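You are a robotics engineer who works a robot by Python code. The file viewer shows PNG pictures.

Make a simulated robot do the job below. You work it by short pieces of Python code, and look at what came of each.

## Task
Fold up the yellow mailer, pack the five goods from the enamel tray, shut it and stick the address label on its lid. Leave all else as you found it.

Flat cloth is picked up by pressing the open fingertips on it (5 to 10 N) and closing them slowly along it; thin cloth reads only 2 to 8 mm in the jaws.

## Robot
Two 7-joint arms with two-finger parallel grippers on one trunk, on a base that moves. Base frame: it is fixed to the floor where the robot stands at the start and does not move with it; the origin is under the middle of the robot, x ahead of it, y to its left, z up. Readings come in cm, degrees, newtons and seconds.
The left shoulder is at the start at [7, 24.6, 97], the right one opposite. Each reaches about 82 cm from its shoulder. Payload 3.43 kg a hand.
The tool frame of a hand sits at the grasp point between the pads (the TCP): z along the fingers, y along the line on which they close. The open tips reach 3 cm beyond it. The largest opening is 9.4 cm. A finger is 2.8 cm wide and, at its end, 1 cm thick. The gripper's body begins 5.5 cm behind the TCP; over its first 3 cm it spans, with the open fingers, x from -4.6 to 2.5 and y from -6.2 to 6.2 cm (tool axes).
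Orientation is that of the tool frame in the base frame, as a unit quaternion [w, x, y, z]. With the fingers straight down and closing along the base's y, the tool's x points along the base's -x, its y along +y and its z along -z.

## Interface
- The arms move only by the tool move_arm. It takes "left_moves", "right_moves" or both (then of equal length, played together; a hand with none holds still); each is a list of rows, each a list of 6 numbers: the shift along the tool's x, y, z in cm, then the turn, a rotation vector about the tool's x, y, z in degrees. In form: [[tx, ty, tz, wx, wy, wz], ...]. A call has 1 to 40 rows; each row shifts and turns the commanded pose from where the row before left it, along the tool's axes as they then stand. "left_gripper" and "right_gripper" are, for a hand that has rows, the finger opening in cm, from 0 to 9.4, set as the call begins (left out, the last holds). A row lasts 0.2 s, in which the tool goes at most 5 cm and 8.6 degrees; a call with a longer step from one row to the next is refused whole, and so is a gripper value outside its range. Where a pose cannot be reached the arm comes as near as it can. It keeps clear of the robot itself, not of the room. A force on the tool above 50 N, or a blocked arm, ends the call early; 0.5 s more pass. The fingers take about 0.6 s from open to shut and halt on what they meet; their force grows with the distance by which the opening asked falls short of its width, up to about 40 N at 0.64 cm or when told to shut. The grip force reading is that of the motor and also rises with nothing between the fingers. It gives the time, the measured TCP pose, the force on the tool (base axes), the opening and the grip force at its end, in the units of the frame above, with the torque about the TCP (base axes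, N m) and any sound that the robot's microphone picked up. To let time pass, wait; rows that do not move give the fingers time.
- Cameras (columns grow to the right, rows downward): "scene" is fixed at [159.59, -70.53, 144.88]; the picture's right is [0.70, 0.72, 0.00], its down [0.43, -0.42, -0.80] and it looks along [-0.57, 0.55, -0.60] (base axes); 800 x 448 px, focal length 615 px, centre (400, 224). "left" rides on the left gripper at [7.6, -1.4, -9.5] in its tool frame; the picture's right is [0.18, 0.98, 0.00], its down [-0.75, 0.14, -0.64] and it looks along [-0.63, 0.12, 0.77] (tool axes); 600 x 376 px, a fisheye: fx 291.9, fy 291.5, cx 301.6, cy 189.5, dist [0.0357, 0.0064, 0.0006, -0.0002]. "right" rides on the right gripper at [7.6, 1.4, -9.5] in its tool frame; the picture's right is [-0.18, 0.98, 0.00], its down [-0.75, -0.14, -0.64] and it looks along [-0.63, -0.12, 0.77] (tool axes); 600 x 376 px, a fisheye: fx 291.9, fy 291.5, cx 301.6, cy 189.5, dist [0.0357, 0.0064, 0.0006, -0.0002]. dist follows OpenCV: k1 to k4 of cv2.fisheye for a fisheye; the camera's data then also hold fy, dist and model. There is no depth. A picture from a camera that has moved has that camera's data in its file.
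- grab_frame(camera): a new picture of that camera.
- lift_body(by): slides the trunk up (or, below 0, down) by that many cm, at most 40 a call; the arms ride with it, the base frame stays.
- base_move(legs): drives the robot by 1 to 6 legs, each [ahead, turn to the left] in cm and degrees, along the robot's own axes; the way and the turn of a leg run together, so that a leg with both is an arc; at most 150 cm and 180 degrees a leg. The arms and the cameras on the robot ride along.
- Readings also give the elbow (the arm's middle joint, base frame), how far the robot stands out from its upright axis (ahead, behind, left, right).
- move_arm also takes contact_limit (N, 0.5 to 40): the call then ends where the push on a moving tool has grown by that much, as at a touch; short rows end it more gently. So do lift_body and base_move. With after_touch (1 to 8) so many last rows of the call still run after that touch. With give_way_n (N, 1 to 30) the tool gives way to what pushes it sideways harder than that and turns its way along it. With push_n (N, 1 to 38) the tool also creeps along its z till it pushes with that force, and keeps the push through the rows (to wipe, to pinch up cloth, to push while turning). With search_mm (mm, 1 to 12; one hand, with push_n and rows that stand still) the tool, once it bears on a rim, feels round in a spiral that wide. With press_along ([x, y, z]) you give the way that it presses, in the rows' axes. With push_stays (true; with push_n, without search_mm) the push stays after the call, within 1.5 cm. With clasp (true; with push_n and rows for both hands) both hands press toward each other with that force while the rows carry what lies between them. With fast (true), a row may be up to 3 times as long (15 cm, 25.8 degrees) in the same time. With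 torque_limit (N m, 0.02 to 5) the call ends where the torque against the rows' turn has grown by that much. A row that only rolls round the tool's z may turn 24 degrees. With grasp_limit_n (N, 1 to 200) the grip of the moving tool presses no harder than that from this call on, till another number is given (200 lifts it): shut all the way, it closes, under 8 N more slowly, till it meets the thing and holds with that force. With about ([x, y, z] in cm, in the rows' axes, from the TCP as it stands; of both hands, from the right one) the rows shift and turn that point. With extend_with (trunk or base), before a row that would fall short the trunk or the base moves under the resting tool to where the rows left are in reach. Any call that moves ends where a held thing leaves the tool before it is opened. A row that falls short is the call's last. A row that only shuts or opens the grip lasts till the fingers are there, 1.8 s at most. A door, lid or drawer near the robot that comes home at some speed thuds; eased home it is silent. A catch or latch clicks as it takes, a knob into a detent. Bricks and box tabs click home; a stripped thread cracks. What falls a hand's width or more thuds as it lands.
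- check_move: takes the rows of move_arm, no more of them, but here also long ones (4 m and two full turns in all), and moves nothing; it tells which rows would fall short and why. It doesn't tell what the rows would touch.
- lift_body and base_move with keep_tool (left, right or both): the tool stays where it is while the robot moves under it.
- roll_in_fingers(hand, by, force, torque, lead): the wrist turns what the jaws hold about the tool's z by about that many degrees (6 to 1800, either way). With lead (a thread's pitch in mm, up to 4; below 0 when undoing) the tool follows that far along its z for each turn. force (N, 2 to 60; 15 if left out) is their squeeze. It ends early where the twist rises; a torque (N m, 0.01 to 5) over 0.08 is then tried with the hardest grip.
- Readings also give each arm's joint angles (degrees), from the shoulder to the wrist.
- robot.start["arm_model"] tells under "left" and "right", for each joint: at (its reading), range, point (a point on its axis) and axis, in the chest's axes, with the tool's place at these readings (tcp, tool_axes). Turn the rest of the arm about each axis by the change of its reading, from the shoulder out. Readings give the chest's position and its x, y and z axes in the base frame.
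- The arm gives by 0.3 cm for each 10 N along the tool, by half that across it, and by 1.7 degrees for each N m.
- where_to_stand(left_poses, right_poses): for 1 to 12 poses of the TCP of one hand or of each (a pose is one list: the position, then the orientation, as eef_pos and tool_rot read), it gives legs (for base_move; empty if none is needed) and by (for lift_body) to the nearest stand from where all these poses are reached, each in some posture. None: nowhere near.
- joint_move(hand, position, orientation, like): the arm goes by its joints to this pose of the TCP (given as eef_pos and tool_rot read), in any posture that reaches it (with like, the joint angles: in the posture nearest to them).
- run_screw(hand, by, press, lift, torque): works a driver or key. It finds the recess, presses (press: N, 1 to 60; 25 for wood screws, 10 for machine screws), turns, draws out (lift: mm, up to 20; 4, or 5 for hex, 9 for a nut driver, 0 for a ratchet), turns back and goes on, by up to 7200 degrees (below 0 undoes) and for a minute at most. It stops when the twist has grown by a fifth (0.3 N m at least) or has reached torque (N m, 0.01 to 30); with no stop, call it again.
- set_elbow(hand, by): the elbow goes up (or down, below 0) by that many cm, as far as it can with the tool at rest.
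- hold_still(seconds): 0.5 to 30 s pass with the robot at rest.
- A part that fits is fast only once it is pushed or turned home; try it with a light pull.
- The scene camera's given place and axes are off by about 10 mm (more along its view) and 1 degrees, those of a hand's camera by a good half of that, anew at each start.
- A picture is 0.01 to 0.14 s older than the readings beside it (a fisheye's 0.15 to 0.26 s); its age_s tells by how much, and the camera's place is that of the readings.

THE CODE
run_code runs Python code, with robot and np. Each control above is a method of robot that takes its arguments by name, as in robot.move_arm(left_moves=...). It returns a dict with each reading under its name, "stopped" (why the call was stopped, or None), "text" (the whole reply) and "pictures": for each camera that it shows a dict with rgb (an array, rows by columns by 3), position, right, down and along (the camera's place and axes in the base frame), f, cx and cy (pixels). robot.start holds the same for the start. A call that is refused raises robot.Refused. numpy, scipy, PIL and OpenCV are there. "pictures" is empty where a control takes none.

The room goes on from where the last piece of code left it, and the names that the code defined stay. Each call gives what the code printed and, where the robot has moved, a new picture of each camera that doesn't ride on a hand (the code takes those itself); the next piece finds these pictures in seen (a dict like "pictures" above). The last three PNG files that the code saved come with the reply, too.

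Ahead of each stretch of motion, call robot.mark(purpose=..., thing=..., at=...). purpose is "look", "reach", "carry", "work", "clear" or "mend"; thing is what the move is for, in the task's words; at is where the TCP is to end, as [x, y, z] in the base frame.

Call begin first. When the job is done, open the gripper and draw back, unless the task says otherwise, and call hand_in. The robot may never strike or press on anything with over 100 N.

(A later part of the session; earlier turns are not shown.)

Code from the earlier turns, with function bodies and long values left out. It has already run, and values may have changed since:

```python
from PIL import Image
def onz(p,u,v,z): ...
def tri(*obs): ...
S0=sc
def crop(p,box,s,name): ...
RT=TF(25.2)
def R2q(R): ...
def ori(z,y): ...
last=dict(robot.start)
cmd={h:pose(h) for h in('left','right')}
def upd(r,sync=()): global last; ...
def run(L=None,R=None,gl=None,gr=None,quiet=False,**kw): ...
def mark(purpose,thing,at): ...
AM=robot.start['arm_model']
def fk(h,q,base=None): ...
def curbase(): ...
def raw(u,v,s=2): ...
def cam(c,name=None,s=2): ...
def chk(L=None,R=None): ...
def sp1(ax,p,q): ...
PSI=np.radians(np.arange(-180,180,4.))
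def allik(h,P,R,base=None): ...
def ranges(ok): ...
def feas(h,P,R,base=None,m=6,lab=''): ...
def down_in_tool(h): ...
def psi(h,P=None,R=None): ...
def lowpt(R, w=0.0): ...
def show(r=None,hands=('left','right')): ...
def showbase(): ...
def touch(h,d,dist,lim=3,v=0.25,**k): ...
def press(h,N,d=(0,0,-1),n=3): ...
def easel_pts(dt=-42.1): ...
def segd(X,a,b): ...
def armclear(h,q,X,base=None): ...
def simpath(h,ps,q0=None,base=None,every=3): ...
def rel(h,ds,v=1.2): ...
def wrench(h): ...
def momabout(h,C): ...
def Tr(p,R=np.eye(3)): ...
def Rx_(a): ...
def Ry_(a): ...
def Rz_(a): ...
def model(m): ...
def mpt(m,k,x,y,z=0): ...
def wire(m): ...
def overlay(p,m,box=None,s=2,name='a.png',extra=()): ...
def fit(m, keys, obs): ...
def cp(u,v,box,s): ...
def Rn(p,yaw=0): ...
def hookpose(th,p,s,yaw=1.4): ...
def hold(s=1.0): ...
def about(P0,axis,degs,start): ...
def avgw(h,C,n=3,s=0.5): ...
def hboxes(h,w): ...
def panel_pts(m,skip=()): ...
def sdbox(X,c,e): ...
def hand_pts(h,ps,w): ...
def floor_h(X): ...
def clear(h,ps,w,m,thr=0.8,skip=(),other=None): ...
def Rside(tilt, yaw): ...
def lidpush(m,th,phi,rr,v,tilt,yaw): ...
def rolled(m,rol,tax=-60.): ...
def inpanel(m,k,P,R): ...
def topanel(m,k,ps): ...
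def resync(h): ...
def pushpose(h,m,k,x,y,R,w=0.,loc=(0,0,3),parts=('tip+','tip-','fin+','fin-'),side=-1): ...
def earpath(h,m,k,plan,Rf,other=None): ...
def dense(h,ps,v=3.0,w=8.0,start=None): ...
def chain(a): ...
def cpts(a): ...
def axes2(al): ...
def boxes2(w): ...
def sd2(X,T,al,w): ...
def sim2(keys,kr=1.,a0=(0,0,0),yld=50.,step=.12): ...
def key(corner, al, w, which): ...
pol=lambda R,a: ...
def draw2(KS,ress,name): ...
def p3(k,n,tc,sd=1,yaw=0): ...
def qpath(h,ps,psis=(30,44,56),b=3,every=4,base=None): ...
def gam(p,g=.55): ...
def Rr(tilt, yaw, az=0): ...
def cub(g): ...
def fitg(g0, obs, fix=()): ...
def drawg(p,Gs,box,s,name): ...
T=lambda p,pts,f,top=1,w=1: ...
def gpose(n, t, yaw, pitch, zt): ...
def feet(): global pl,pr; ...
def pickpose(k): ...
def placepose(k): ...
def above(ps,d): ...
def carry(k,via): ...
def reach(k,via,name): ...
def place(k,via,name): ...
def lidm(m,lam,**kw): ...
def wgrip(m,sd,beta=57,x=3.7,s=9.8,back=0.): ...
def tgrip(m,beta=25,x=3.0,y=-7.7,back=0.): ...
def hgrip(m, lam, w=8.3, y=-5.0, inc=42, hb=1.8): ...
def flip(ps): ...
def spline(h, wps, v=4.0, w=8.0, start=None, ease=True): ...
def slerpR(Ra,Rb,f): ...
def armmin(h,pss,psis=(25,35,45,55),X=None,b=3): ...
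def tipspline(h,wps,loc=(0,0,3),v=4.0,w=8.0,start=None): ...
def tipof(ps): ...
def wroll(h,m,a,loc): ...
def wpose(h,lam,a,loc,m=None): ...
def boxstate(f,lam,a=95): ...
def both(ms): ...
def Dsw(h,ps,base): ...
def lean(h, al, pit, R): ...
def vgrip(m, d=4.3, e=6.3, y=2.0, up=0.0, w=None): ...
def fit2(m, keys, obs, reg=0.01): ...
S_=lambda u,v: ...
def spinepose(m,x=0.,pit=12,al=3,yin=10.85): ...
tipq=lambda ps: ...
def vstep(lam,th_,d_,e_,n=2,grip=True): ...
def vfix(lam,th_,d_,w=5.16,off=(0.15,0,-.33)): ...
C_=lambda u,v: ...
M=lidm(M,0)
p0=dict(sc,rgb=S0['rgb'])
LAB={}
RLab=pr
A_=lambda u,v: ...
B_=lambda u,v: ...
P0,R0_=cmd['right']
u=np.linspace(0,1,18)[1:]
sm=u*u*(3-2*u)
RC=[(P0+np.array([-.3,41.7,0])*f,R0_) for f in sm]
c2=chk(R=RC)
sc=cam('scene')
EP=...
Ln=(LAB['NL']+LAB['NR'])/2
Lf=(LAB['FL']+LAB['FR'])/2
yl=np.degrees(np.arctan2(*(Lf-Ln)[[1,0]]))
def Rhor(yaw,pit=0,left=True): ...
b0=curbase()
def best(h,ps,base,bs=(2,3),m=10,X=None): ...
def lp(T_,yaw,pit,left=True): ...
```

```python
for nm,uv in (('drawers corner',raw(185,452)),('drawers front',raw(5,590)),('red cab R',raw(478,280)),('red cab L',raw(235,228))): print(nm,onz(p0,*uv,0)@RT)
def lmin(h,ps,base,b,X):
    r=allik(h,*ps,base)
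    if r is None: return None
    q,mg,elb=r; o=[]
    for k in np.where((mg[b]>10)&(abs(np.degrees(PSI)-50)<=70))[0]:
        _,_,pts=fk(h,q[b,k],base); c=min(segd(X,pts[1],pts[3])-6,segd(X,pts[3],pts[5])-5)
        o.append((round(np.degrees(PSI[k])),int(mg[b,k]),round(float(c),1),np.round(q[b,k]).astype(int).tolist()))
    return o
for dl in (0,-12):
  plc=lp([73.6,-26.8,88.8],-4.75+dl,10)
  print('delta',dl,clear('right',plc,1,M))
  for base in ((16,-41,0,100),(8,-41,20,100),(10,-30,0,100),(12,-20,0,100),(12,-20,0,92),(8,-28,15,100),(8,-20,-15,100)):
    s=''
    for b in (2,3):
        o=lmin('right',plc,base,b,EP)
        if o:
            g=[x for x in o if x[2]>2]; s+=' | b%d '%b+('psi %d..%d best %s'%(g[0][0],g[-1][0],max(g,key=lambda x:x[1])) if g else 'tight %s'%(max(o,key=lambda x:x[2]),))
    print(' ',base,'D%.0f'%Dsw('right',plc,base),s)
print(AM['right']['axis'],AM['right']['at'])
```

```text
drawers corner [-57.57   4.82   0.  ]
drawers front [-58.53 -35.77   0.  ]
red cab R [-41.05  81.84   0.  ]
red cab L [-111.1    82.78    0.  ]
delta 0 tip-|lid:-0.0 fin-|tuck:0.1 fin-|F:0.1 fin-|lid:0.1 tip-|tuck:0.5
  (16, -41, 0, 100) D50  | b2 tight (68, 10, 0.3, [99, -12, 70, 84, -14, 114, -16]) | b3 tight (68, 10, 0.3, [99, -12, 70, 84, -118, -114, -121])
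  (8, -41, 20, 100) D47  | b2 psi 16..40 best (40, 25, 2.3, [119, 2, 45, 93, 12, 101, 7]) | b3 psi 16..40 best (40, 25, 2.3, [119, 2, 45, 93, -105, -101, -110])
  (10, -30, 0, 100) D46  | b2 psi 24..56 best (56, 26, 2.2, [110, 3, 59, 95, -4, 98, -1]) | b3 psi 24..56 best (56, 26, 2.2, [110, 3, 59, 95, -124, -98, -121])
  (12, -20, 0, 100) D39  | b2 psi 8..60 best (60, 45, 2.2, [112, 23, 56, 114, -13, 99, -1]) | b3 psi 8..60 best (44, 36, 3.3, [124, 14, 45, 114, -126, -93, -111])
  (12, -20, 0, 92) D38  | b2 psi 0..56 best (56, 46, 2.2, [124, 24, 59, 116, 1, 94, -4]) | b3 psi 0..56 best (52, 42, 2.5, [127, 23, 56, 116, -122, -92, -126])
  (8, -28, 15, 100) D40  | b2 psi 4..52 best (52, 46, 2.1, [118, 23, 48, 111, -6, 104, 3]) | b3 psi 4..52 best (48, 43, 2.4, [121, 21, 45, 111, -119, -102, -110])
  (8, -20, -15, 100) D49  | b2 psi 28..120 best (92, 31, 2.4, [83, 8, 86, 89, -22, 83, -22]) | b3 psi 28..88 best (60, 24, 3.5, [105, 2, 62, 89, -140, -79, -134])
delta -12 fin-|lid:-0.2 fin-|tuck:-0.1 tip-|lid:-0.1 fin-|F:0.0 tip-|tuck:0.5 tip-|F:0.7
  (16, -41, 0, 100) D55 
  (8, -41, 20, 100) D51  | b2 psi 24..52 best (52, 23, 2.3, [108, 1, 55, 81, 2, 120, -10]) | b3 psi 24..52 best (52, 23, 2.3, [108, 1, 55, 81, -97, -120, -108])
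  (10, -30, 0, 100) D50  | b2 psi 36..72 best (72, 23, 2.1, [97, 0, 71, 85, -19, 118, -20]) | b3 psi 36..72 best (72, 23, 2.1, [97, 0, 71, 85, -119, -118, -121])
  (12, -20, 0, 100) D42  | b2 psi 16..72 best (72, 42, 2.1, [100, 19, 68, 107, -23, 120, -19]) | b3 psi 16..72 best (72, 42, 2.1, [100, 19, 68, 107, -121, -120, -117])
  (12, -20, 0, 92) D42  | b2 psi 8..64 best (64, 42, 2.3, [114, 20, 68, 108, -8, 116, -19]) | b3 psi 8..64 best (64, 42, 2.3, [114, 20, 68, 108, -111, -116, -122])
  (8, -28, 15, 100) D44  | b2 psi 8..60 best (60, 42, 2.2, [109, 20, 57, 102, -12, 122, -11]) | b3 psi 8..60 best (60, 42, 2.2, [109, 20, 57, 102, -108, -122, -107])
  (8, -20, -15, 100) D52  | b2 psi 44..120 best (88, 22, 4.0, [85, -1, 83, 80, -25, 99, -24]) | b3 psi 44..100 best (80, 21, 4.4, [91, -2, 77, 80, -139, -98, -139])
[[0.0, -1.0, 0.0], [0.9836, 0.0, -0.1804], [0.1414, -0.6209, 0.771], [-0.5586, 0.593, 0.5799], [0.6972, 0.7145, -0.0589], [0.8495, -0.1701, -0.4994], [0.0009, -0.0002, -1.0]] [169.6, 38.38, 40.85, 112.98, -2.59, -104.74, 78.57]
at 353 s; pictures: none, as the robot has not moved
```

```python
def leg(b,s,th):
    hm=np.radians(b[2]+th/2); c=s*(np.sinc(np.radians(th)/2/np.pi)); return (b[0]+c*np.cos(hm),b[1]+c*np.sin(hm),b[2]+th,b[3])
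eL=np.array([np.cos(np.radians(yl)),np.sin(np.radians(yl)),0]); eT=np.array([-eL[1],eL[0],0])
def summ(h,ps,base,b=3,X=None):
    o=lmin(h,ps,base,b,EP)
    if not o: return 'none'
    g=[x for x in o if x[2]>2]
    return 'psi %d..%d %s'%(g[0][0],g[-1][0],max(g,key=lambda x:min(x[1],30)+2*min(x[2],6))) if g else 'tight %s'%(max(o,key=lambda x:x[2]),)
for dl in (-8,):
  pik=lp(Ln+1.7*eL+1.5*eT,yl+dl,0,False); plc=lp([73.7,-25.9,88.8],-4.75+dl,10,False)
  print('delta',dl,clear('right',pik,3,M),'|',clear('right',plc,1,M))
  for s,th in ((0,0),(-6,10),(-10,10),(-9,18),(-12,25)):
    for zc_ in (113,103,95):
        base=leg(b0,s,th)[:3]+(zc_,)
        R=Rx_(-10)@Rn(30)@Rz_(180); prs=(np.array([82.5,-28,87.4])-R[:,2]*3,R)
        print((s,th,zc_),'PICK',summ('right',pik,base),' PLACE',summ('right',plc,base),' L D%.0f'%Dsw('left',prs,base))
```

```text
delta -8  | fin+|lid:-0.1 fin+|tuck:-0.1 tip+|lid:-0.1 fin+|F:0.1 tip+|tuck:0.5 cam|easel:2.2
(0, 0, 113) PICK psi -20..72 (72, 18, 4.9, [23, 83, 119, 102, 145, -60, 63])  PLACE none  L D50
(0, 0, 103) PICK none  PLACE none  L D50
(0, 0, 95) PICK none  PLACE none  L D51
(-6, 10, 113) PICK psi 56..60 (60, 12, 4.9, [102, 89, 34, 97, 152, -65, 74])  PLACE psi 72..88 (84, 13, 2.2, [75, -10, 71, 61, -135, -115, 60])  L D60
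(-6, 10, 103) PICK none  PLACE psi 52..60 (60, 12, 2.1, [99, -10, 61, 72, -109, -115, 65])  L D60
(-6, 10, 95) PICK none  PLACE psi 44..52 (52, 13, 2.1, [112, -10, 61, 75, -100, -113, 61])  L D61
(-10, 10, 113) PICK psi 64..72 (72, 16, 4.9, [16, 82, 129, 90, 148, -56, 64])  PLACE psi 88..96 (88, 10, 3.5, [72, -13, 75, 48, -145, -103, 51])  L D64
(-10, 10, 103) PICK none  PLACE psi 60..80 (76, 14, 2.3, [89, -9, 72, 61, -127, -110, 52])  L D64
(-10, 10, 95) PICK none  PLACE psi 48..64 (64, 14, 2.1, [103, -9, 69, 65, -113, -109, 50])  L D65
(-9, 18, 113) PICK none  PLACE psi 44..80 (80, 22, 2.1, [78, 0, 70, 64, -131, -116, 63])  L D66
(-9, 18, 103) PICK none  PLACE psi 32..56 (56, 21, 2.3, [102, -2, 57, 75, -106, -115, 67])  L D66
(-9, 18, 95) PICK none  PLACE psi 24..52 (52, 22, 2.1, [112, 0, 58, 78, -99, -114, 62])  L D67
(-12, 25, 113) PICK none  PLACE psi 28..80 (76, 30, 2.3, [80, 7, 68, 65, -128, -115, 65])  L D72
(-12, 25, 103) PICK none  PLACE psi 20..56 (56, 29, 2.4, [102, 6, 55, 76, -106, -114, 67])  L D72
(-12, 25, 95) PICK none  PLACE psi 16..52 (52, 30, 2.1, [113, 7, 55, 79, -100, -113, 62])  L D73
at 353 s; pictures: none, as the robot has not moved
```

```python
def table(h,ps,base,b=2,psis=(0,16,32,44,56,68,80)):
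    r=allik(h,*ps,base)
    if r is None: return 'out'
    q,mg,elb=r; s=''
    for p_ in psis:
        k=np.argmin(abs(np.degrees(PSI)-p_))
        if np.isnan(q[b,k]).any(): s+=' %d:nan'%p_; continue
        _,_,pts=fk(h,q[b,k],base); c=min(segd(EP,pts[1],pts[3])-6,segd(EP,pts[3],pts[5])-5)
        s+=' %d:m%d/c%.1f'%(p_,mg[b,k],c)
    return s
for dl in (0,-7):
  pik=lp(Ln+1.7*eL+1.5*eT,yl+dl,0); plc=lp([73.7,-26.3,88.8],-4.75+dl,10)
  print('delta',dl,clear('right',pik,3,M),'|',clear('right',plc,1,M))
  for s,th in ((0,0),(-4,10),(-6,14)):
    for zc_ in (113,103,95):
        base=leg(b0,s,th)[:3]+(zc_,)
        R=Rx_(-10)@Rn(30)@Rz_(180); prs=(np.array([82.5,-28,87.4])-R[:,2]*3,R)
        print((s,th,zc_),'L D%.0f'%Dsw('left',prs,base),'\n    PICK',table('right',pik,base),'\n    PLAC',table('right',plc,base))
```

```text
delta 0  | tip-|lid:-0.0 fin-|tuck:0.0 fin-|F:0.1 fin-|lid:0.1 tip-|tuck:0.5
(0, 0, 113) L D50 
    PICK  0:m54/c6.9 16:m50/c7.6 32:m48/c7.7 44:m49/c7.8 56:m60/c7.8 68:m27/c7.8 80:m-19/c7.8 
    PLAC  0:m-27/c4.9 16:m-18/c4.3 32:m-10/c3.4 44:m-4/c2.7 56:m0/c1.9 68:m4/c1.3 80:m8/c0.8
(0, 0, 103) L D50 
    PICK  0:m33/c6.6 16:m26/c7.4 32:m17/c7.7 44:m9/c7.8 56:m-4/c7.8 68:m-40/c7.8 80:m-9/c7.8 
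    PLAC  0:m-19/c4.7 16:m-11/c4.0 32:m-3/c2.9 44:m1/c2.0 56:m6/c1.1 68:m9/c0.4 80:m12/c-0.3
(0, 0, 95) L D51 
    PICK  0:m19/c6.2 16:m11/c7.2 32:m1/c7.6 44:m-7/c7.7 56:m-19/c7.8 68:m-40/c7.8 80:m-43/c7.8 
    PLAC  0:m-13/c4.4 16:m-5/c3.6 32:m1/c2.6 44:m6/c1.7 56:m10/c0.7 68:m12/c-0.2 80:m14/c-1.0
(-4, 10, 113) L D58 
    PICK  0:m49/c6.8 16:m42/c7.5 32:m32/c7.7 44:m16/c7.8 56:m-56/c7.8 68:m-7/c7.8 80:m-13/c7.8 
    PLAC  0:m-17/c5.0 16:m-7/c4.4 32:m1/c3.4 44:m7/c2.7 56:m12/c1.9 68:m17/c1.2 80:m20/c0.7
(-4, 10, 103) L D58 
    PICK  0:m28/c6.5 16:m16/c7.4 32:m1/c7.7 44:m-14/c7.8 56:m-40/c7.8 68:m-48/c7.8 80:m-16/c7.8 
    PLAC  0:m-11/c4.8 16:m-1/c4.1 32:m7/c2.9 44:m12/c2.0 56:m18/c1.1 68:m22/c0.3 80:m25/c-0.4
(-4, 10, 95) L D59 
    PICK  0:m15/c6.0 16:m3/c7.1 32:m-10/c7.5 44:m-23/c7.7 56:m-40/c7.8 68:m-61/c7.8 80:m-34/c7.8 
    PLAC  0:m-5/c4.5 16:m3/c3.7 32:m11/c2.6 44:m17/c1.6 56:m21/c0.7 68:m24/c-0.3 80:m26/c-1.1
(-6, 14, 113) L D62 
    PICK  0:m47/c6.8 16:m38/c7.5 32:m23/c7.7 44:m-4/c7.8 56:m-44/c7.8 68:m-3/c7.8 80:m-7/c7.8 
    PLAC  0:m-13/c5.0 16:m-3/c4.4 32:m5/c3.5 44:m11/c2.7 56:m17/c1.9 68:m22/c1.2 80:m25/c0.8
(-6, 14, 103) L D62 
    PICK  0:m26/c6.4 16:m12/c7.3 32:m-4/c7.6 44:m-23/c7.7 56:m-49/c7.8 68:m-43/c7.8 80:m-17/c7.8 
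    PLAC  0:m-8/c4.8 16:m2/c4.1 32:m11/c3.0 44:m17/c2.1 56:m22/c1.2 68:m26/c0.4 80:m29/c-0.3
(-6, 14, 95) L D63 
    PICK  0:m13/c6.0 16:m0/c7.0 32:m-14/c7.5 44:m-28/c7.7 56:m-45/c7.8 68:m-56/c7.8 80:m-32/c7.8 
    PLAC  0:m-3/c4.5 16:m6/c3.7 32:m15/c2.7 44:m21/c1.7 56:m26/c0.8 68:m29/c-0.2 80:m31/c-1.1
delta -7  | fin-|lid:-0.1 fin-|tuck:-0.1 tip-|lid:-0.1 fin-|F:0.1 tip-|tuck:0.5
(0, 0, 113) L D50 
    PICK  0:m54/c4.4 16:m51/c5.0 32:m50/c5.2 44:m52/c5.2 56:m63/c5.2 68:m55/c5.2 80:m-7/c5.2 
    PLAC  0:m-30/c6.5 16:m-21/c5.6 32:m-14/c4.6 44:m-9/c3.8 56:m-4/c2.9 68:m0/c2.2 80:m2/c1.6
(0, 0, 103) L D50 
    PICK  0:m34/c4.2 16:m27/c4.9 32:m20/c5.2 44:m14/c5.2 56:m4/c5.2 68:m-21/c5.2 80:m-6/c5.2 
    PLAC  0:m-23/c6.2 16:m-14/c5.1 32:m-7/c3.9 44:m-2/c2.8 56:m1/c1.8 68:m4/c0.9 80:m7/c0.2
(0, 0, 95) L D51 
    PICK  0:m20/c3.8 16:m12/c4.7 32:m3/c5.1 44:m-3/c5.2 56:m-14/c5.2 68:m-32/c5.2 80:m-48/c5.2 
    PLAC  0:m-16/c5.8 16:m-9/c4.7 32:m-2/c3.3 44:m1/c2.2 56:m4/c1.2 68:m7/c0.1 80:m9/c-0.8
(-4, 10, 113) L D58 
    PICK  0:m50/c4.4 16:m44/c5.0 32:m36/c5.2 44:m28/c5.2 56:m-12/c5.2 68:m-13/c5.2 80:m-18/c5.2 
    PLAC  0:m-19/c6.6 16:m-10/c5.7 32:m-2/c4.7 44:m2/c3.8 56:m7/c2.9 68:m12/c2.0 80:m15/c1.4
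(-4, 10, 103) L D58 
    PICK  0:m29/c4.1 16:m18/c4.9 32:m5/c5.1 44:m-8/c5.2 56:m-32/c5.2 68:m-53/c5.2 80:m-16/c5.2 
    PLAC  0:m-14/c6.4 16:m-5/c5.3 32:m3/c3.9 44:m8/c2.8 56:m13/c1.7 68:m17/c0.7 80:m19/c0.1
(-4, 10, 95) L D59 
    PICK  0:m16/c3.7 16:m5/c4.6 32:m-7/c5.0 44:m-19/c5.2 56:m-36/c5.2 68:m-58/c5.2 80:m-36/c5.2 
    PLAC  0:m-8/c5.9 16:m0/c4.8 32:m7/c3.4 44:m12/c2.2 56:m16/c1.1 68:m19/c0.1 80:m21/c-1.0
(-6, 14, 113) L D62 
    PICK  0:m49/c4.3 16:m40/c5.0 32:m29/c5.2 44:m11/c5.2 56:m-60/c5.2 68:m-4/c5.2 80:m-11/c5.2 
    PLAC  0:m-15/c6.7 16:m-6/c5.8 32:m2/c4.7 44:m7/c3.8 56:m12/c2.9 68:m16/c2.1 80:m20/c1.4
(-6, 14, 103) L D62 
    PICK  0:m27/c4.0 16:m15/c4.8 32:m0/c5.1 44:m-17/c5.2 56:m-42/c5.2 68:m-47/c5.2 80:m-17/c5.2 
    PLAC  0:m-10/c6.4 16:m0/c5.3 32:m7/c4.0 44:m13/c2.9 56:m18/c1.8 68:m21/c0.8 80:m24/c0.1
(-6, 14, 95) L D63 
    PICK  0:m14/c3.7 16:m2/c4.6 32:m-11/c5.0 44:m-24/c5.2 56:m-41/c5.2 68:m-59/c5.2 80:m-34/c5.2 
    PLAC  0:m-5/c6.0 16:m3/c4.9 32:m11/c3.4 44:m16/c2.3 56:m21/c1.2 68:m24/c0.1 80:m26/c-0.9
at 353 s; pictures: none, as the robot has not moved
```

```python
DL=-3
pik=lp(Ln+1.75*eL+1.2*eT,yl+DL,0)
# dispenser points
DP=np.array([Ln+eL*a+eT*b+[0,0,-c] for a in (3.2,9,14.5) for b in (-6,0,6) for c in (0,4,8)]+[LAB['NL'],LAB['NR']])
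P0,R0_=cmd['right']
A=(np.array([66,-84,114.]),Ry_(-35)@R0_); print(A[1][:,2])
Bp=lp([65,-95,99],yl+DL-3,14)
def qat(h,ps,b,p_,base=None):
    q,mg,elb=allik(h,*ps,base); k=np.argmin(abs(np.degrees(PSI)-p_)); return q[b,k]
print(psi('right'))
for nmA,A in (('near',(P0-R0_[:,2]*5+[0,-6,1.5],R0_)),('far',A)):
  for pa in (35,):
    qa=qat('right',A,3,pa); qb=qat('right',Bp,2,24); print(nmA,qa,qb)
    for f in np.linspace(0,1,9):
        q=qa+(qb-qa)*f; p_,R_,pts=fk('right',q); print('  %.2f'%f,p_,R_[:,2],'easel %.1f'%min(armclear('right',q,EP),np.linalg.norm(EP-(p_+R_[:,2]*2),axis=1).min()-3.5),'disp %.1f'%(np.linalg.norm(DP-(p_+R_[:,2]*2),axis=1).min()-3.5))
```

```text
[ 0.07 -0.13 -0.99]
(np.int64(3), 28)
near [ 137.04   16.03   36.38   74.09   25.47 -137.7    -7.02] [177.35  41.09 -49.41 128.99 -56.22  57.26  66.97]
  0.00 [ 65.   -58.56 110.86] [-0.51 -0.13 -0.85] easel -0.5 disp 35.1
  0.12 [ 66.32 -61.73 107.47] [-0.4   0.01 -0.92] easel -0.8 disp 30.4
  0.25 [ 68.61 -66.56 104.09] [-0.19  0.09 -0.98] easel 3.4 disp 24.0
  0.38 [ 70.73 -72.77 101.37] [ 0.07  0.09 -0.99] easel 3.1 disp 16.8
  0.50 [ 71.8  -79.42  99.59] [ 0.33  0.04 -0.94] easel -0.5 disp 10.5
  0.62 [ 71.4  -85.44  98.7 ] [ 0.56 -0.03 -0.83] easel 0.2 disp 6.7
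  0.75 [ 69.54 -90.02  98.52] [ 0.74 -0.1  -0.66] easel 2.8 disp 6.2
  0.88 [ 66.41 -92.89  98.9 ] [ 0.87 -0.17 -0.46] easel 4.6 disp 8.1
  1.00 [ 62.19 -94.25  99.73] [ 0.94 -0.25 -0.24] easel 7.0 disp 10.9
far [170.86  32.83  -0.18  91.59 -14.31 -90.17 -57.21] [177.35  41.09 -49.41 128.99 -56.22  57.26  66.97]
  0.00 [ 66.   -83.99 114.  ] [ 0.07 -0.13 -0.99] easel 6.8 disp 22.4
  0.12 [ 67.49 -85.35 110.15] [ 0.21 -0.09 -0.97] easel 7.3 disp 18.1
  0.25 [ 68.62 -86.93 106.83] [ 0.35 -0.06 -0.93] easel 6.1 disp 14.3
  0.38 [ 69.23 -88.55 104.11] [ 0.49 -0.06 -0.87] easel 5.2 disp 11.4
  0.50 [ 69.24 -90.07 102.01] [ 0.63 -0.07 -0.78] easel 5.8 disp 9.5
  0.62 [ 68.56 -91.39 100.56] [ 0.74 -0.09 -0.66] easel 7.1 disp 8.6
  0.75 [ 67.17 -92.49  99.74] [ 0.84 -0.13 -0.53] easel 6.0 disp 8.6
  0.88 [ 65.05 -93.42  99.5 ] [ 0.9  -0.18 -0.39] easel 5.6 disp 9.1
  1.00 [ 62.19 -94.25  99.73] [ 0.94 -0.25 -0.24] easel 7.0 disp 10.9
at 353 s; pictures: none, as the robot has not moved
```

```python
def simj(qa,qb,n=9,v=False):
    o=[]
    for f in np.linspace(0,1,n):
        q=qa+(qb-qa)*f; p_,R_,pts=fk('right',q); H=np.concatenate(list(hand_pts('right',(p_,R_),3.5).values()))
        e=min(min(segd(EP,pts[1],pts[3])-6,segd(EP,pts[3],pts[5])-5),np.linalg.norm(H[:,None]-EP,axis=2).min()); d=np.linalg.norm(H[:,None]-DP,axis=2).min(); o.append((e,d,H[:,2].min()-80))
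        if v: print('  %.2f'%f,p_,R_[:,2],'easel %.1f disp %.1f floor %.1f'%o[-1])
    return np.min(o,0)
A=(np.array([66,-93,111.]),Ry_(-32)@R0_)
print('A',table('right',A,b0,3))
for T_,pit in (([68,-95,94],3),([69,-97,96],5),([67,-93,91],0),([70,-99,97],10)):
    Bp=lp(T_,yl+DL,pit); print(T_,pit,table('right',Bp,b0,2,psis=(-16,0,16,32,44)),[simj(qat('right',A,3,pa),qat('right',Bp,2,8)) for pa in (0,30)])
```

```text
A  0:m13/c22.2 16:m8/c22.4 32:m5/c22.4 44:m4/c22.4 56:m4/c22.3 68:m8/c22.1 80:m16/c21.7
[68, -95, 94] 3  -16:m41/c11.5 0:m31/c11.6 16:m20/c11.6 32:m4/c11.6 44:m-14/c11.6 [array([5.63, 3.55, 8.26]), array([5.63, 1.7 , 8.26])]
[69, -97, 96] 5  -16:m37/c13.3 0:m26/c13.5 16:m15/c13.5 32:m0/c13.5 44:m-17/c13.5 [array([ 7.66,  5.33, 10.57]), array([ 7.66,  4.04, 10.57])]
[67, -93, 91] 0  -16:m48/c9.2 0:m40/c9.2 16:m30/c9.2 32:m15/c9.2 44:m-5/c9.2 [array([3.61, 0.64, 4.81]), array([3.61, 1.62, 4.81])]
[70, -99, 97] 10  -16:m33/c14.9 0:m23/c15.5 16:m11/c15.5 32:m-3/c15.5 44:m-18/c15.5 [array([ 9.7 ,  6.85, 12.38]), array([ 9.7 ,  5.65, 12.38])]
at 353 s; pictures: none, as the robot has not moved
```

```python
A=(np.array([65.5,-95,111.]),Ry_(-18)@R0_)
RA=spline('right',[(P0-R0_[:,2]*.3,R0_,.3),(P0-R0_[:,2]*4.8+[0,-1,0],R0_,1.8),(P0-R0_[:,2]*6.5+[0,-12,0],R0_),A],v=4.4)
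print([clear('right',ps,5,M) for ps in RA]); c2=chk(R=RA); print(c2); assert 'every row' in c2
mark('clear','instruction easel',A[0])
run(R=RA,gr=5.0); print(psi('right'))
Bp=lp([68,-98,97.5],yl+DL,8); qa=np.array(last['right_joint angles']); qb=qat('right',Bp,2,0); print(qb); simj(qa,qb,v=True)
pr=cam('right','b.png'); RLab2=pr
```

```text
['fin-|easel:2.1 fin+|easel:2.2 tip-|easel:2.3', 'fin-|easel:2.1 fin+|easel:2.2 tip-|easel:2.3', 'tip-|easel:2.4', '', '', '', '', '', '', '', '', '', '', '', '']
every row is in reach
t=356.7 stopped: 
  left p [ 77.33 -21.84  97.85] z [-0.    0.01 -1.  ] y [ 1.   -0.01 -0.  ] F [ 0.59 -0.16  0.1 ] M [0.   0.01 0.  ] w 5.13 g 0.0 err [ 0.23  0.13 -0.31] q [93, 29, 92, 68, -51, -116, -15]
  right p [ 65.6  -94.94 110.98] z [-0.22 -0.13 -0.97] y [-0.97  0.03  0.22] F [0.45 0.01 0.7 ] M [-0.01  0.   -0.01] w 4.98 g 0.0 err [ 0.1   0.06 -0.02] q [148, 52, 24, 66, -18, -129, -48]
(np.int64(3), 60)
[148.8   33.97 -42.7  116.76 -65.17  80.4   79.47]
  0.00 [ 65.87 -94.76 110.94] [-0.22 -0.13 -0.97] easel 16.5 disp 20.0 floor 27.3
  0.12 [ 69.   -92.28 105.39] [-0.08 -0.08 -0.99] easel 11.6 disp 14.6 floor 22.2
  0.25 [ 71.72 -91.3  100.3 ] [ 0.1  -0.07 -0.99] easel 10.4 disp 9.4 floor 16.9
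  0.38 [ 73.67 -91.43  96.19] [ 0.3  -0.09 -0.95] easel 10.0 disp 4.8 floor 12.5
  0.50 [ 74.56 -92.19  93.45] [ 0.49 -0.11 -0.86] easel 8.9 disp 2.4 floor 10.1
  0.62 [ 74.22 -93.23  92.26] [ 0.67 -0.12 -0.73] easel 8.6 disp 2.1 floor 8.5
  0.75 [ 72.53 -94.4   92.68] [ 0.82 -0.13 -0.56] easel 8.1 disp 1.7 floor 8.6
  0.88 [ 69.49 -95.75  94.64] [ 0.92 -0.15 -0.36] easel 7.3 disp 3.3 floor 10.4
  1.00 [ 65.09 -97.39  97.92] [ 0.97 -0.2  -0.14] easel 9.1 disp 8.3 floor 12.5
at 357 s; pictures: scene, b.png
```

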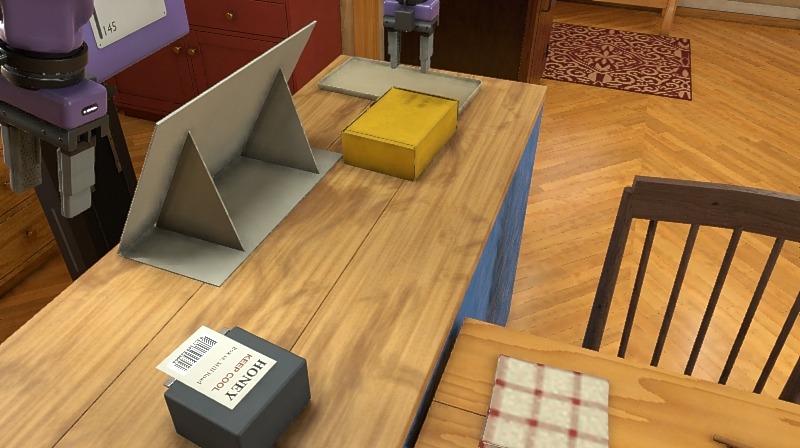

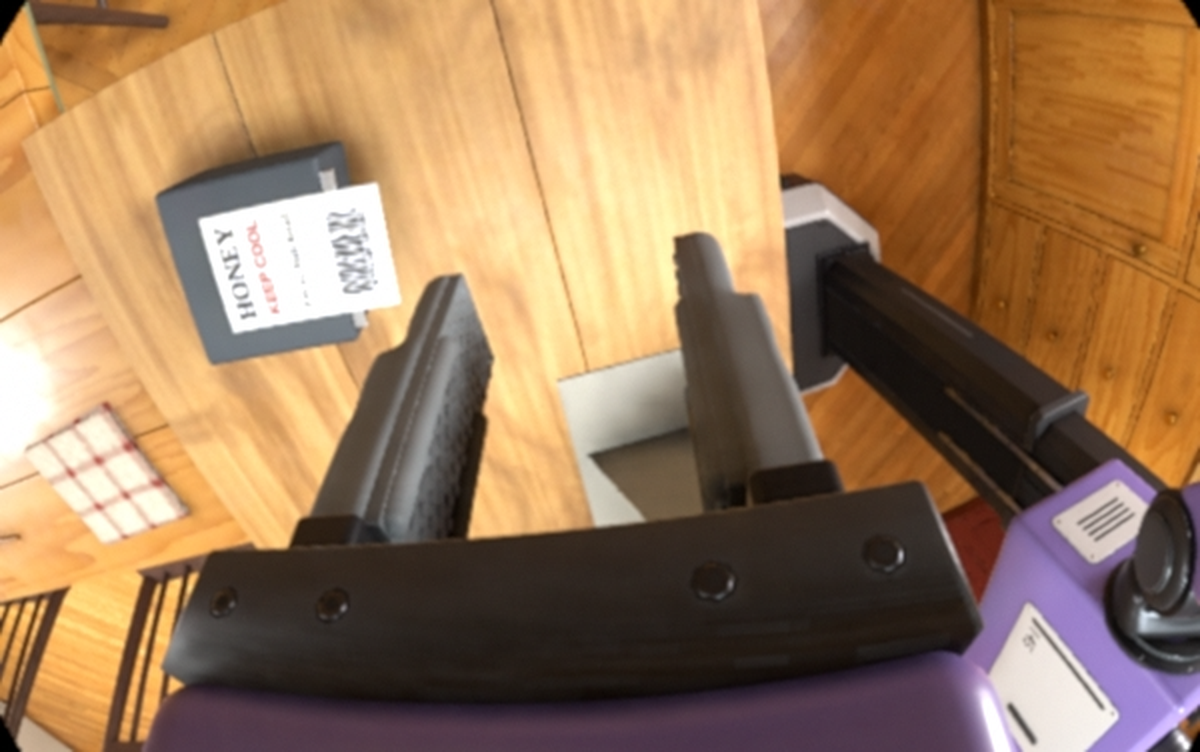

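```python
import itertools
res_=[]
rg=np.array(AM['right']['range'])
for n_,t_,z_,pit,yw_ in itertools.product((60,65),(-100,-106),(98,103),(10,30),(-12,-25)):
    Bp=lp([n_,t_,z_],yw_,pit); r=allik('right',*Bp)
    if r is None: continue
    for p_ in (-24,-8,8):
        k=np.argmin(abs(np.degrees(PSI)-p_)); qb=r[0][2,k]
        if np.isnan(qb).any() or r[1][2,k]<10 or qb[5]<35: continue
        TP=np.array([fk('right',qa+(qb-qa)*f)[0] for f in np.linspace(0,1,7)]); e,d,fl_=simj(qa,qb,7)
        res_.append((round(min(e,d),1),round(Bp[0][2]-TP[:,2].min(),1),(n_,t_,z_,pit,yw_,p_),np.round(qb).astype(int).tolist(),round(e,1),round(d,1)))
for r_ in sorted(res_,key=lambda x:-(min(x[0],9)-max(0,x[1]-3.5)*2))[:12]: print(r_)
```

```text
(np.float64(8.4), np.float64(4.7), (65, -106, 103, 30, -12, -8), [157, 23, -58, 105, -92, 53, 130], np.float64(13.0), np.float64(8.4))
(np.float64(5.4), np.float64(3.8), (65, -106, 98, 30, -12, -8), [152, 28, -55, 105, -85, 54, 120], np.float64(12.7), np.float64(5.4))
(np.float64(5.9), np.float64(4.3), (60, -106, 98, 30, -12, -8), [157, 28, -62, 111, -90, 59, 116], np.float64(12.7), np.float64(5.9))
(np.float64(7.4), np.float64(5.4), (65, -100, 103, 30, -12, -8), [160, 15, -54, 117, -83, 50, 123], np.float64(10.2), np.float64(7.4))
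(np.float64(7.0), np.float64(6.0), (65, -106, 103, 30, -25, -8), [158, 18, -54, 112, -70, 40, 126], np.float64(11.2), np.float64(7.0))
(np.float64(3.8), np.float64(4.7), (65, -100, 98, 30, -12, -8), [155, 21, -52, 117, -76, 53, 113], np.float64(9.5), np.float64(3.8))
(np.float64(4.6), np.float64(5.3), (60, -100, 98, 30, -12, -8), [159, 21, -59, 123, -81, 59, 108], np.float64(10.4), np.float64(4.6))
(np.float64(2.8), np.float64(4.7), (65, -106, 98, 10, -25, 8), [159, 41, -48, 113, -55, 67, 78], np.float64(11.0), np.float64(2.8))
(np.float64(3.5), np.float64(5.2), (65, -106, 98, 30, -25, -8), [153, 23, -51, 111, -62, 44, 115], np.float64(10.5), np.float64(3.5))
(np.float64(4.3), np.float64(5.7), (60, -106, 98, 30, -25, -8), [157, 23, -58, 118, -67, 50, 112], np.float64(10.9), np.float64(4.3))
(np.float64(3.2), np.float64(5.2), (65, -100, 98, 10, -25, 8), [158, 36, -44, 124, -49, 74, 70], np.float64(5.8), np.float64(3.2))
(np.float64(4.0), np.float64(5.7), (65, -100, 98, 30, -25, -8), [155, 16, -47, 122, -51, 45, 106], np.float64(5.2), np.float64(4.0))
at 357 s; pictures: none, as the robot has not moved
```

```python
Bp=lp([65,-106,103],-12,30); qb=qat('right',Bp,2,-8)
mark('reach','address label',pik[0])
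r=robot.joint_move(hand='right',position=[float(x) for x in RT@Bp[0]],orientation=[float(x) for x in R2q(RT@Bp[1])],like=[float(x) for x in qb])
upd(r); cmd['right']=Bp; show(); print(psi('right'))
pr=cam('right','b.png'); RLab3=pr
```

```text
t=360.7 stopped: 
  left p [ 77.31 -21.9   97.87] z [-0.    0.01 -1.  ] y [ 1.   -0.01 -0.  ] F [ 0.14 -0.18 -0.3 ] M [-0.01 -0.    0.01] w 5.13 g 0.0 err [ 0.21  0.07 -0.29] q [93, 29, 92, 68, -51, -116, -15]
  right p [  62.52 -105.45  104.49] z [ 0.85 -0.18 -0.5 ] y [ 0.49 -0.1   0.87] F [-0.09  0.04  0.6 ] M [ 0.03 -0.01  0.  ] w 4.98 g 0.0 err [ 0.06  0.01 -0.01] q [156, 22, -58, 106, -91, 54, 130]
(np.int64(2), -8)
at 361 s; pictures: scene, b.png
```

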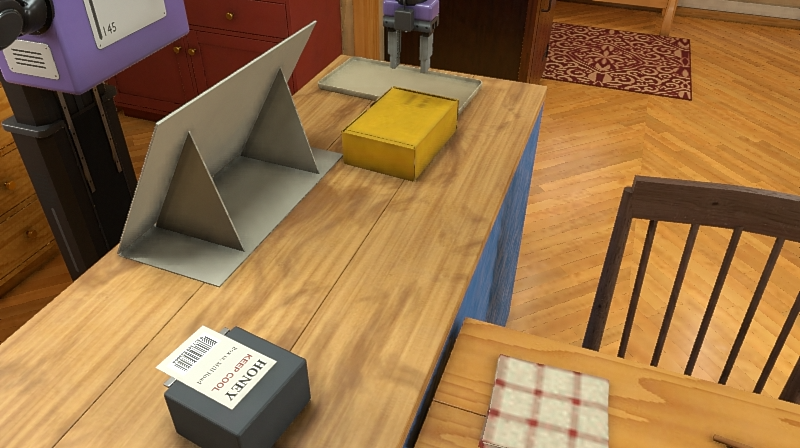

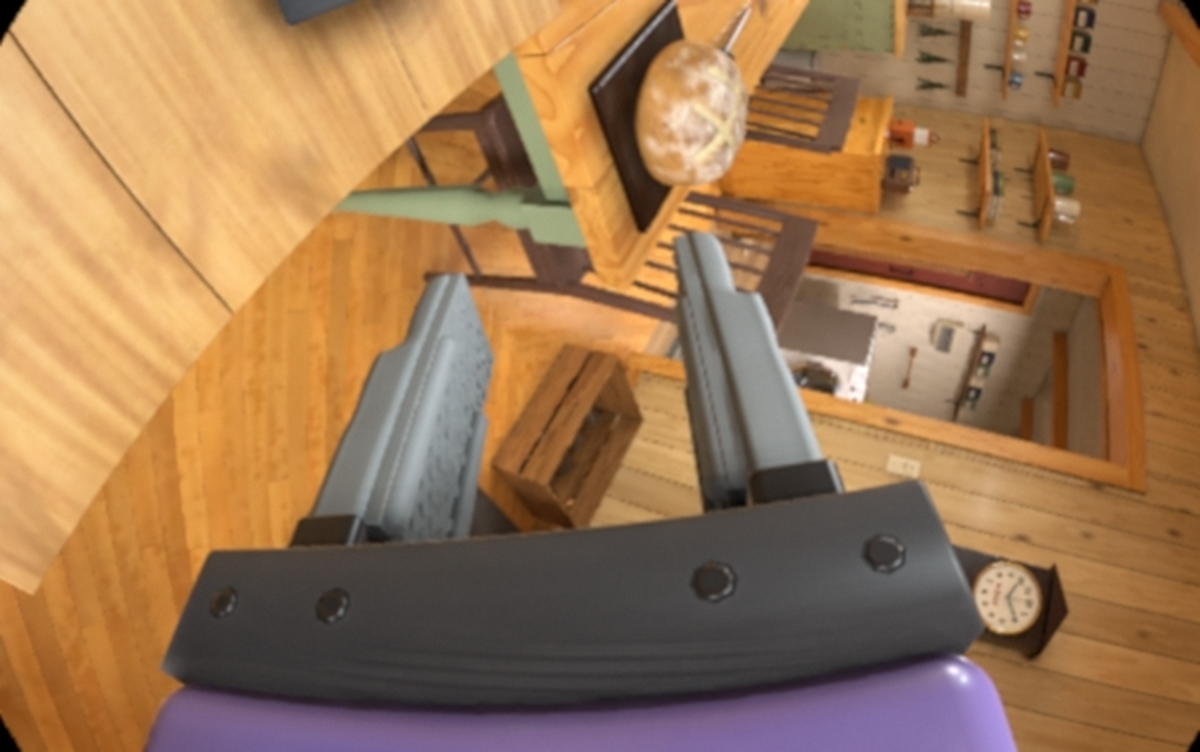

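```python
Tk=Ln+1.75*eL+1.2*eT
pre=lp(Tk-4.5*eL+[0,0,2.0],yl+DL,2)
RP=tipspline('right',[([66.5,-98,95],Rhor(-12,14)),(tipof(pre),pre[1],2.5)],v=3.5)
print([clear('right',ps,3,M) for ps in RP]); c2=chk(R=RP+[pik]); print(c2); assert 'every row' in c2
run(R=RP,gr=3.0); print(psi('right'),armclear('right',np.array(last['right_joint angles']),EP))
pr=cam('right'); sc=cam('scene'); LQ=[('x',np.array([LAB[k] for k in('NL','NR','FR','FL')]))]
overlay(pr,M,None,2,'b.png',extra=LQ); overlay(sc,M,(0,100,340,448),4,'a.png',extra=LQ)
```

```text
['', '', '', '', '', '', '']
every row is in reach
t=362.7 stopped: 
  left p [ 77.3  -21.88  97.88] z [ 0.    0.01 -1.  ] y [ 1.   -0.01  0.  ] F [-0.04 -0.31  0.6 ] M [ 0.01 -0.02  0.  ] w 5.13 g 0.0 err [ 0.2   0.1  -0.28] q [93, 29, 92, 68, -51, -116, -15]
  right p [ 67.94 -91.36  90.32] z [ 0.98 -0.21 -0.03] y [ 0.03 -0.01  1.  ] F [-0.17 -0.36 -0.1 ] M [-0.01  0.    0.02] w 2.96 g 0.1 err [-0.06 -0.02  0.14] q [131, 46, -20, 112, -63, 93, 57]
(np.int64(2), 12) 4.411712612698075
at 363 s; pictures: scene, b.png, a.png
```

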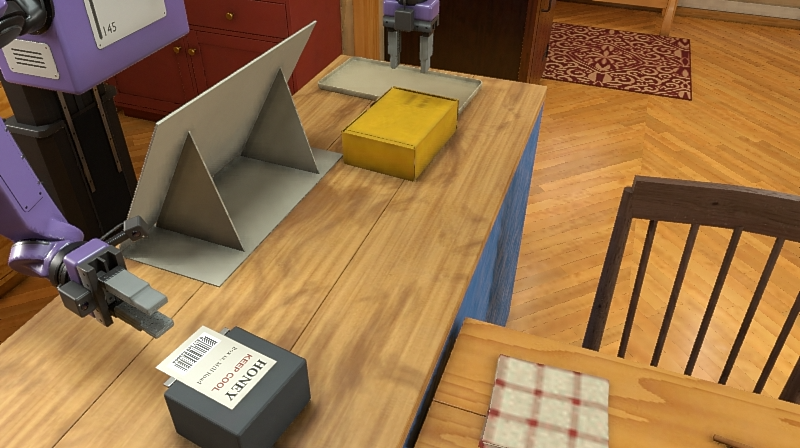

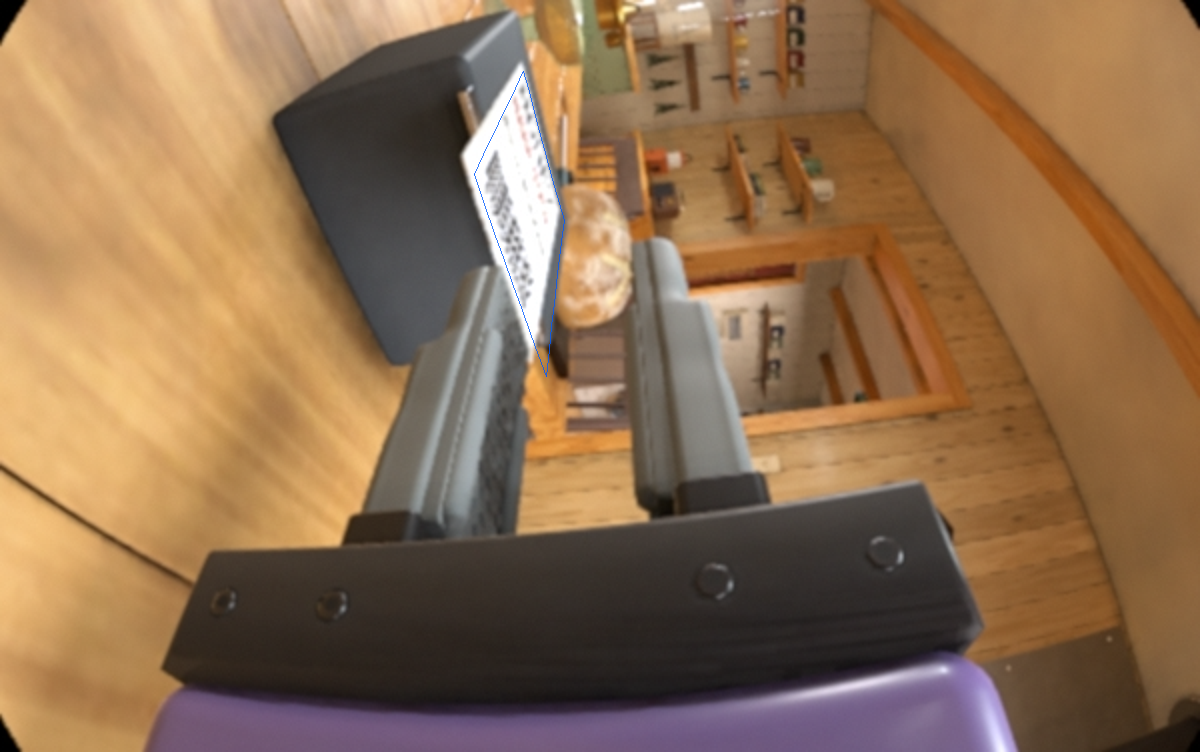

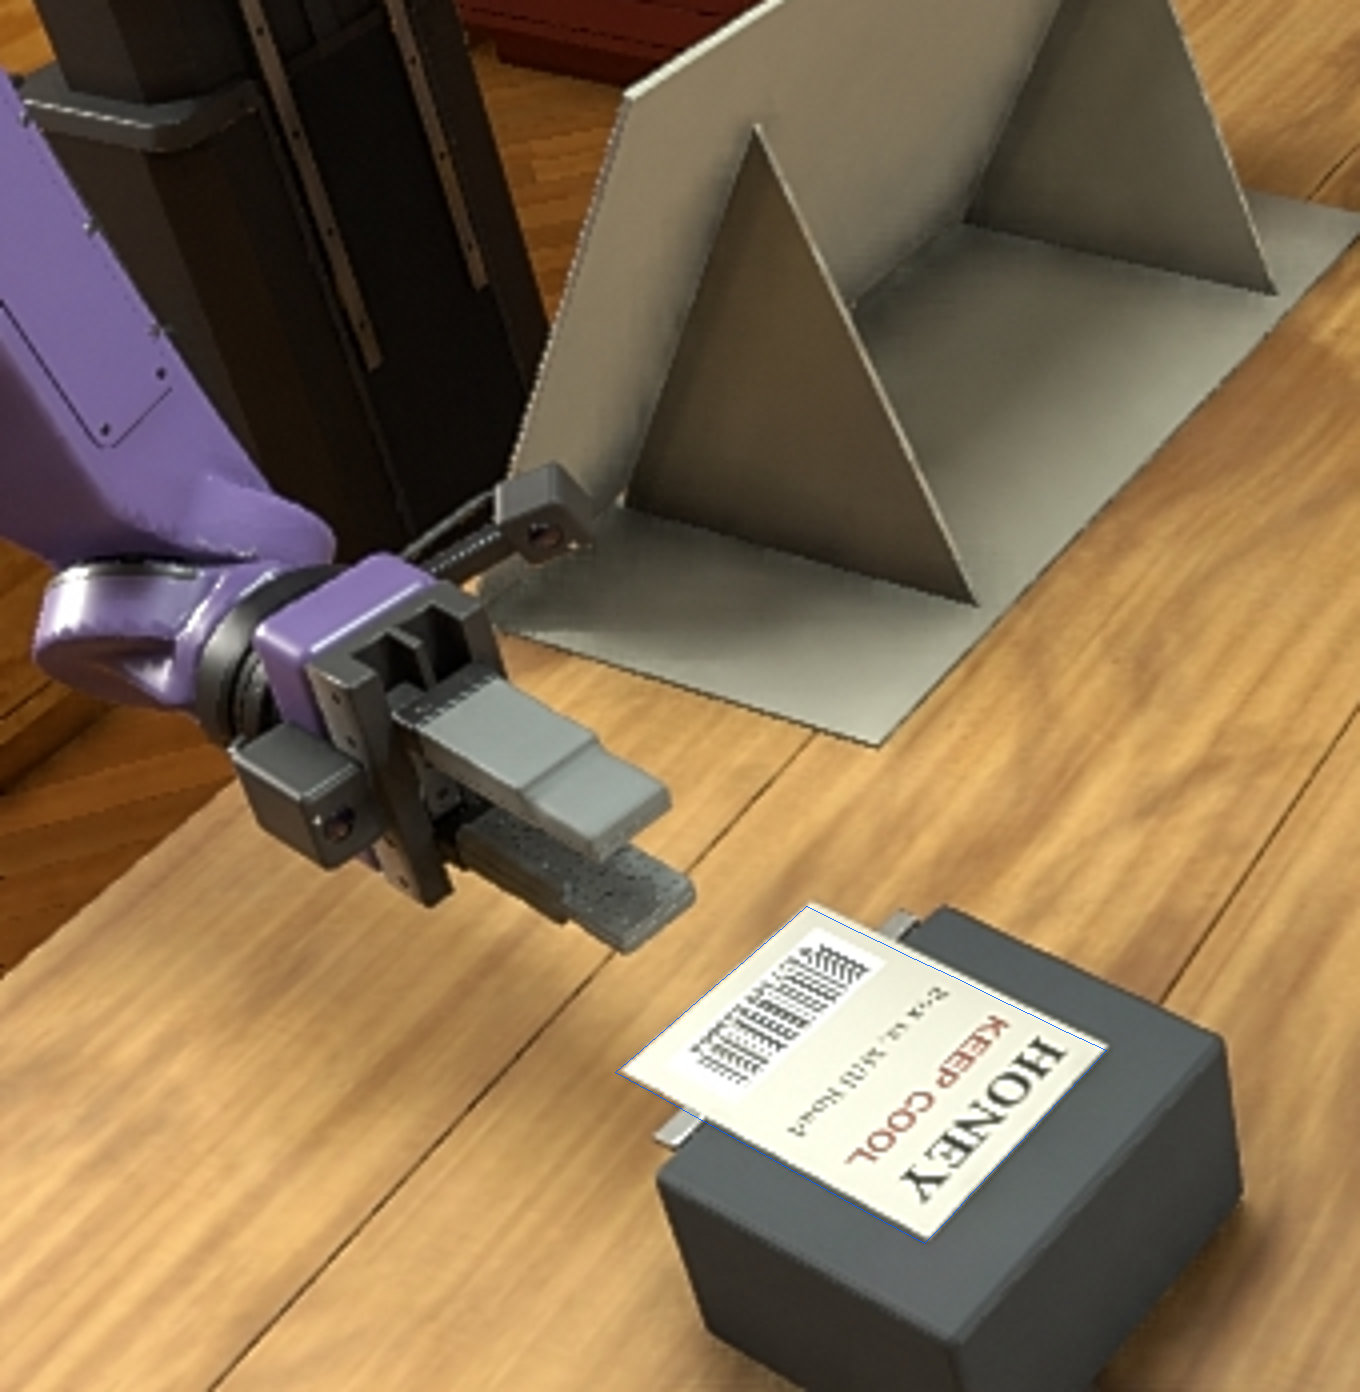

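```python
crop(pr,(215,15,305,200),7,'b.png'); crop(RLab2,(90,75,210,180),10,'a.png')
B_=lambda u,v:cp(u,v,(0,90,160,245),8)
for nm,a,b,c in (('NL',B_(1110,745),raw(401,303),raw(461,156)),('NR',B_(955,213),raw(378,183),raw(529,363)),('FL',B_(377,995),raw(234,334),raw(522,62)),('FR',B_(153,475),raw(198,219),raw(561,209)),('barL',B_(972,873),raw(369,326),raw(458,95))):
    X,e_=tri((RLab,*a),(RLab2,*b),(pr,*c)); print(nm,X@RT,e_,LAB[nm])
```

```text
NL [ 74.25 -89.73  87.57] [0.27, 0.12, 0.39] [ 74.09 -89.87  88.  ]
NR [ 73.02 -97.2   87.53] [0.24, 0.1, 0.33] [ 72.84 -97.27  88.15]
FL [ 85.46 -91.48  87.71] [0.21, 0.16, 0.35] [ 85.29 -91.53  87.86]
FR [ 84.27 -99.05  87.75] [0.23, 0.21, 0.44] [ 84.03 -99.09  87.97]
barL [ 76.85 -88.88  87.3 ] [0.19, 0.09, 0.28] [ 76.71 -89.05  87.82]
at 363 s; pictures: b.png, a.png
```

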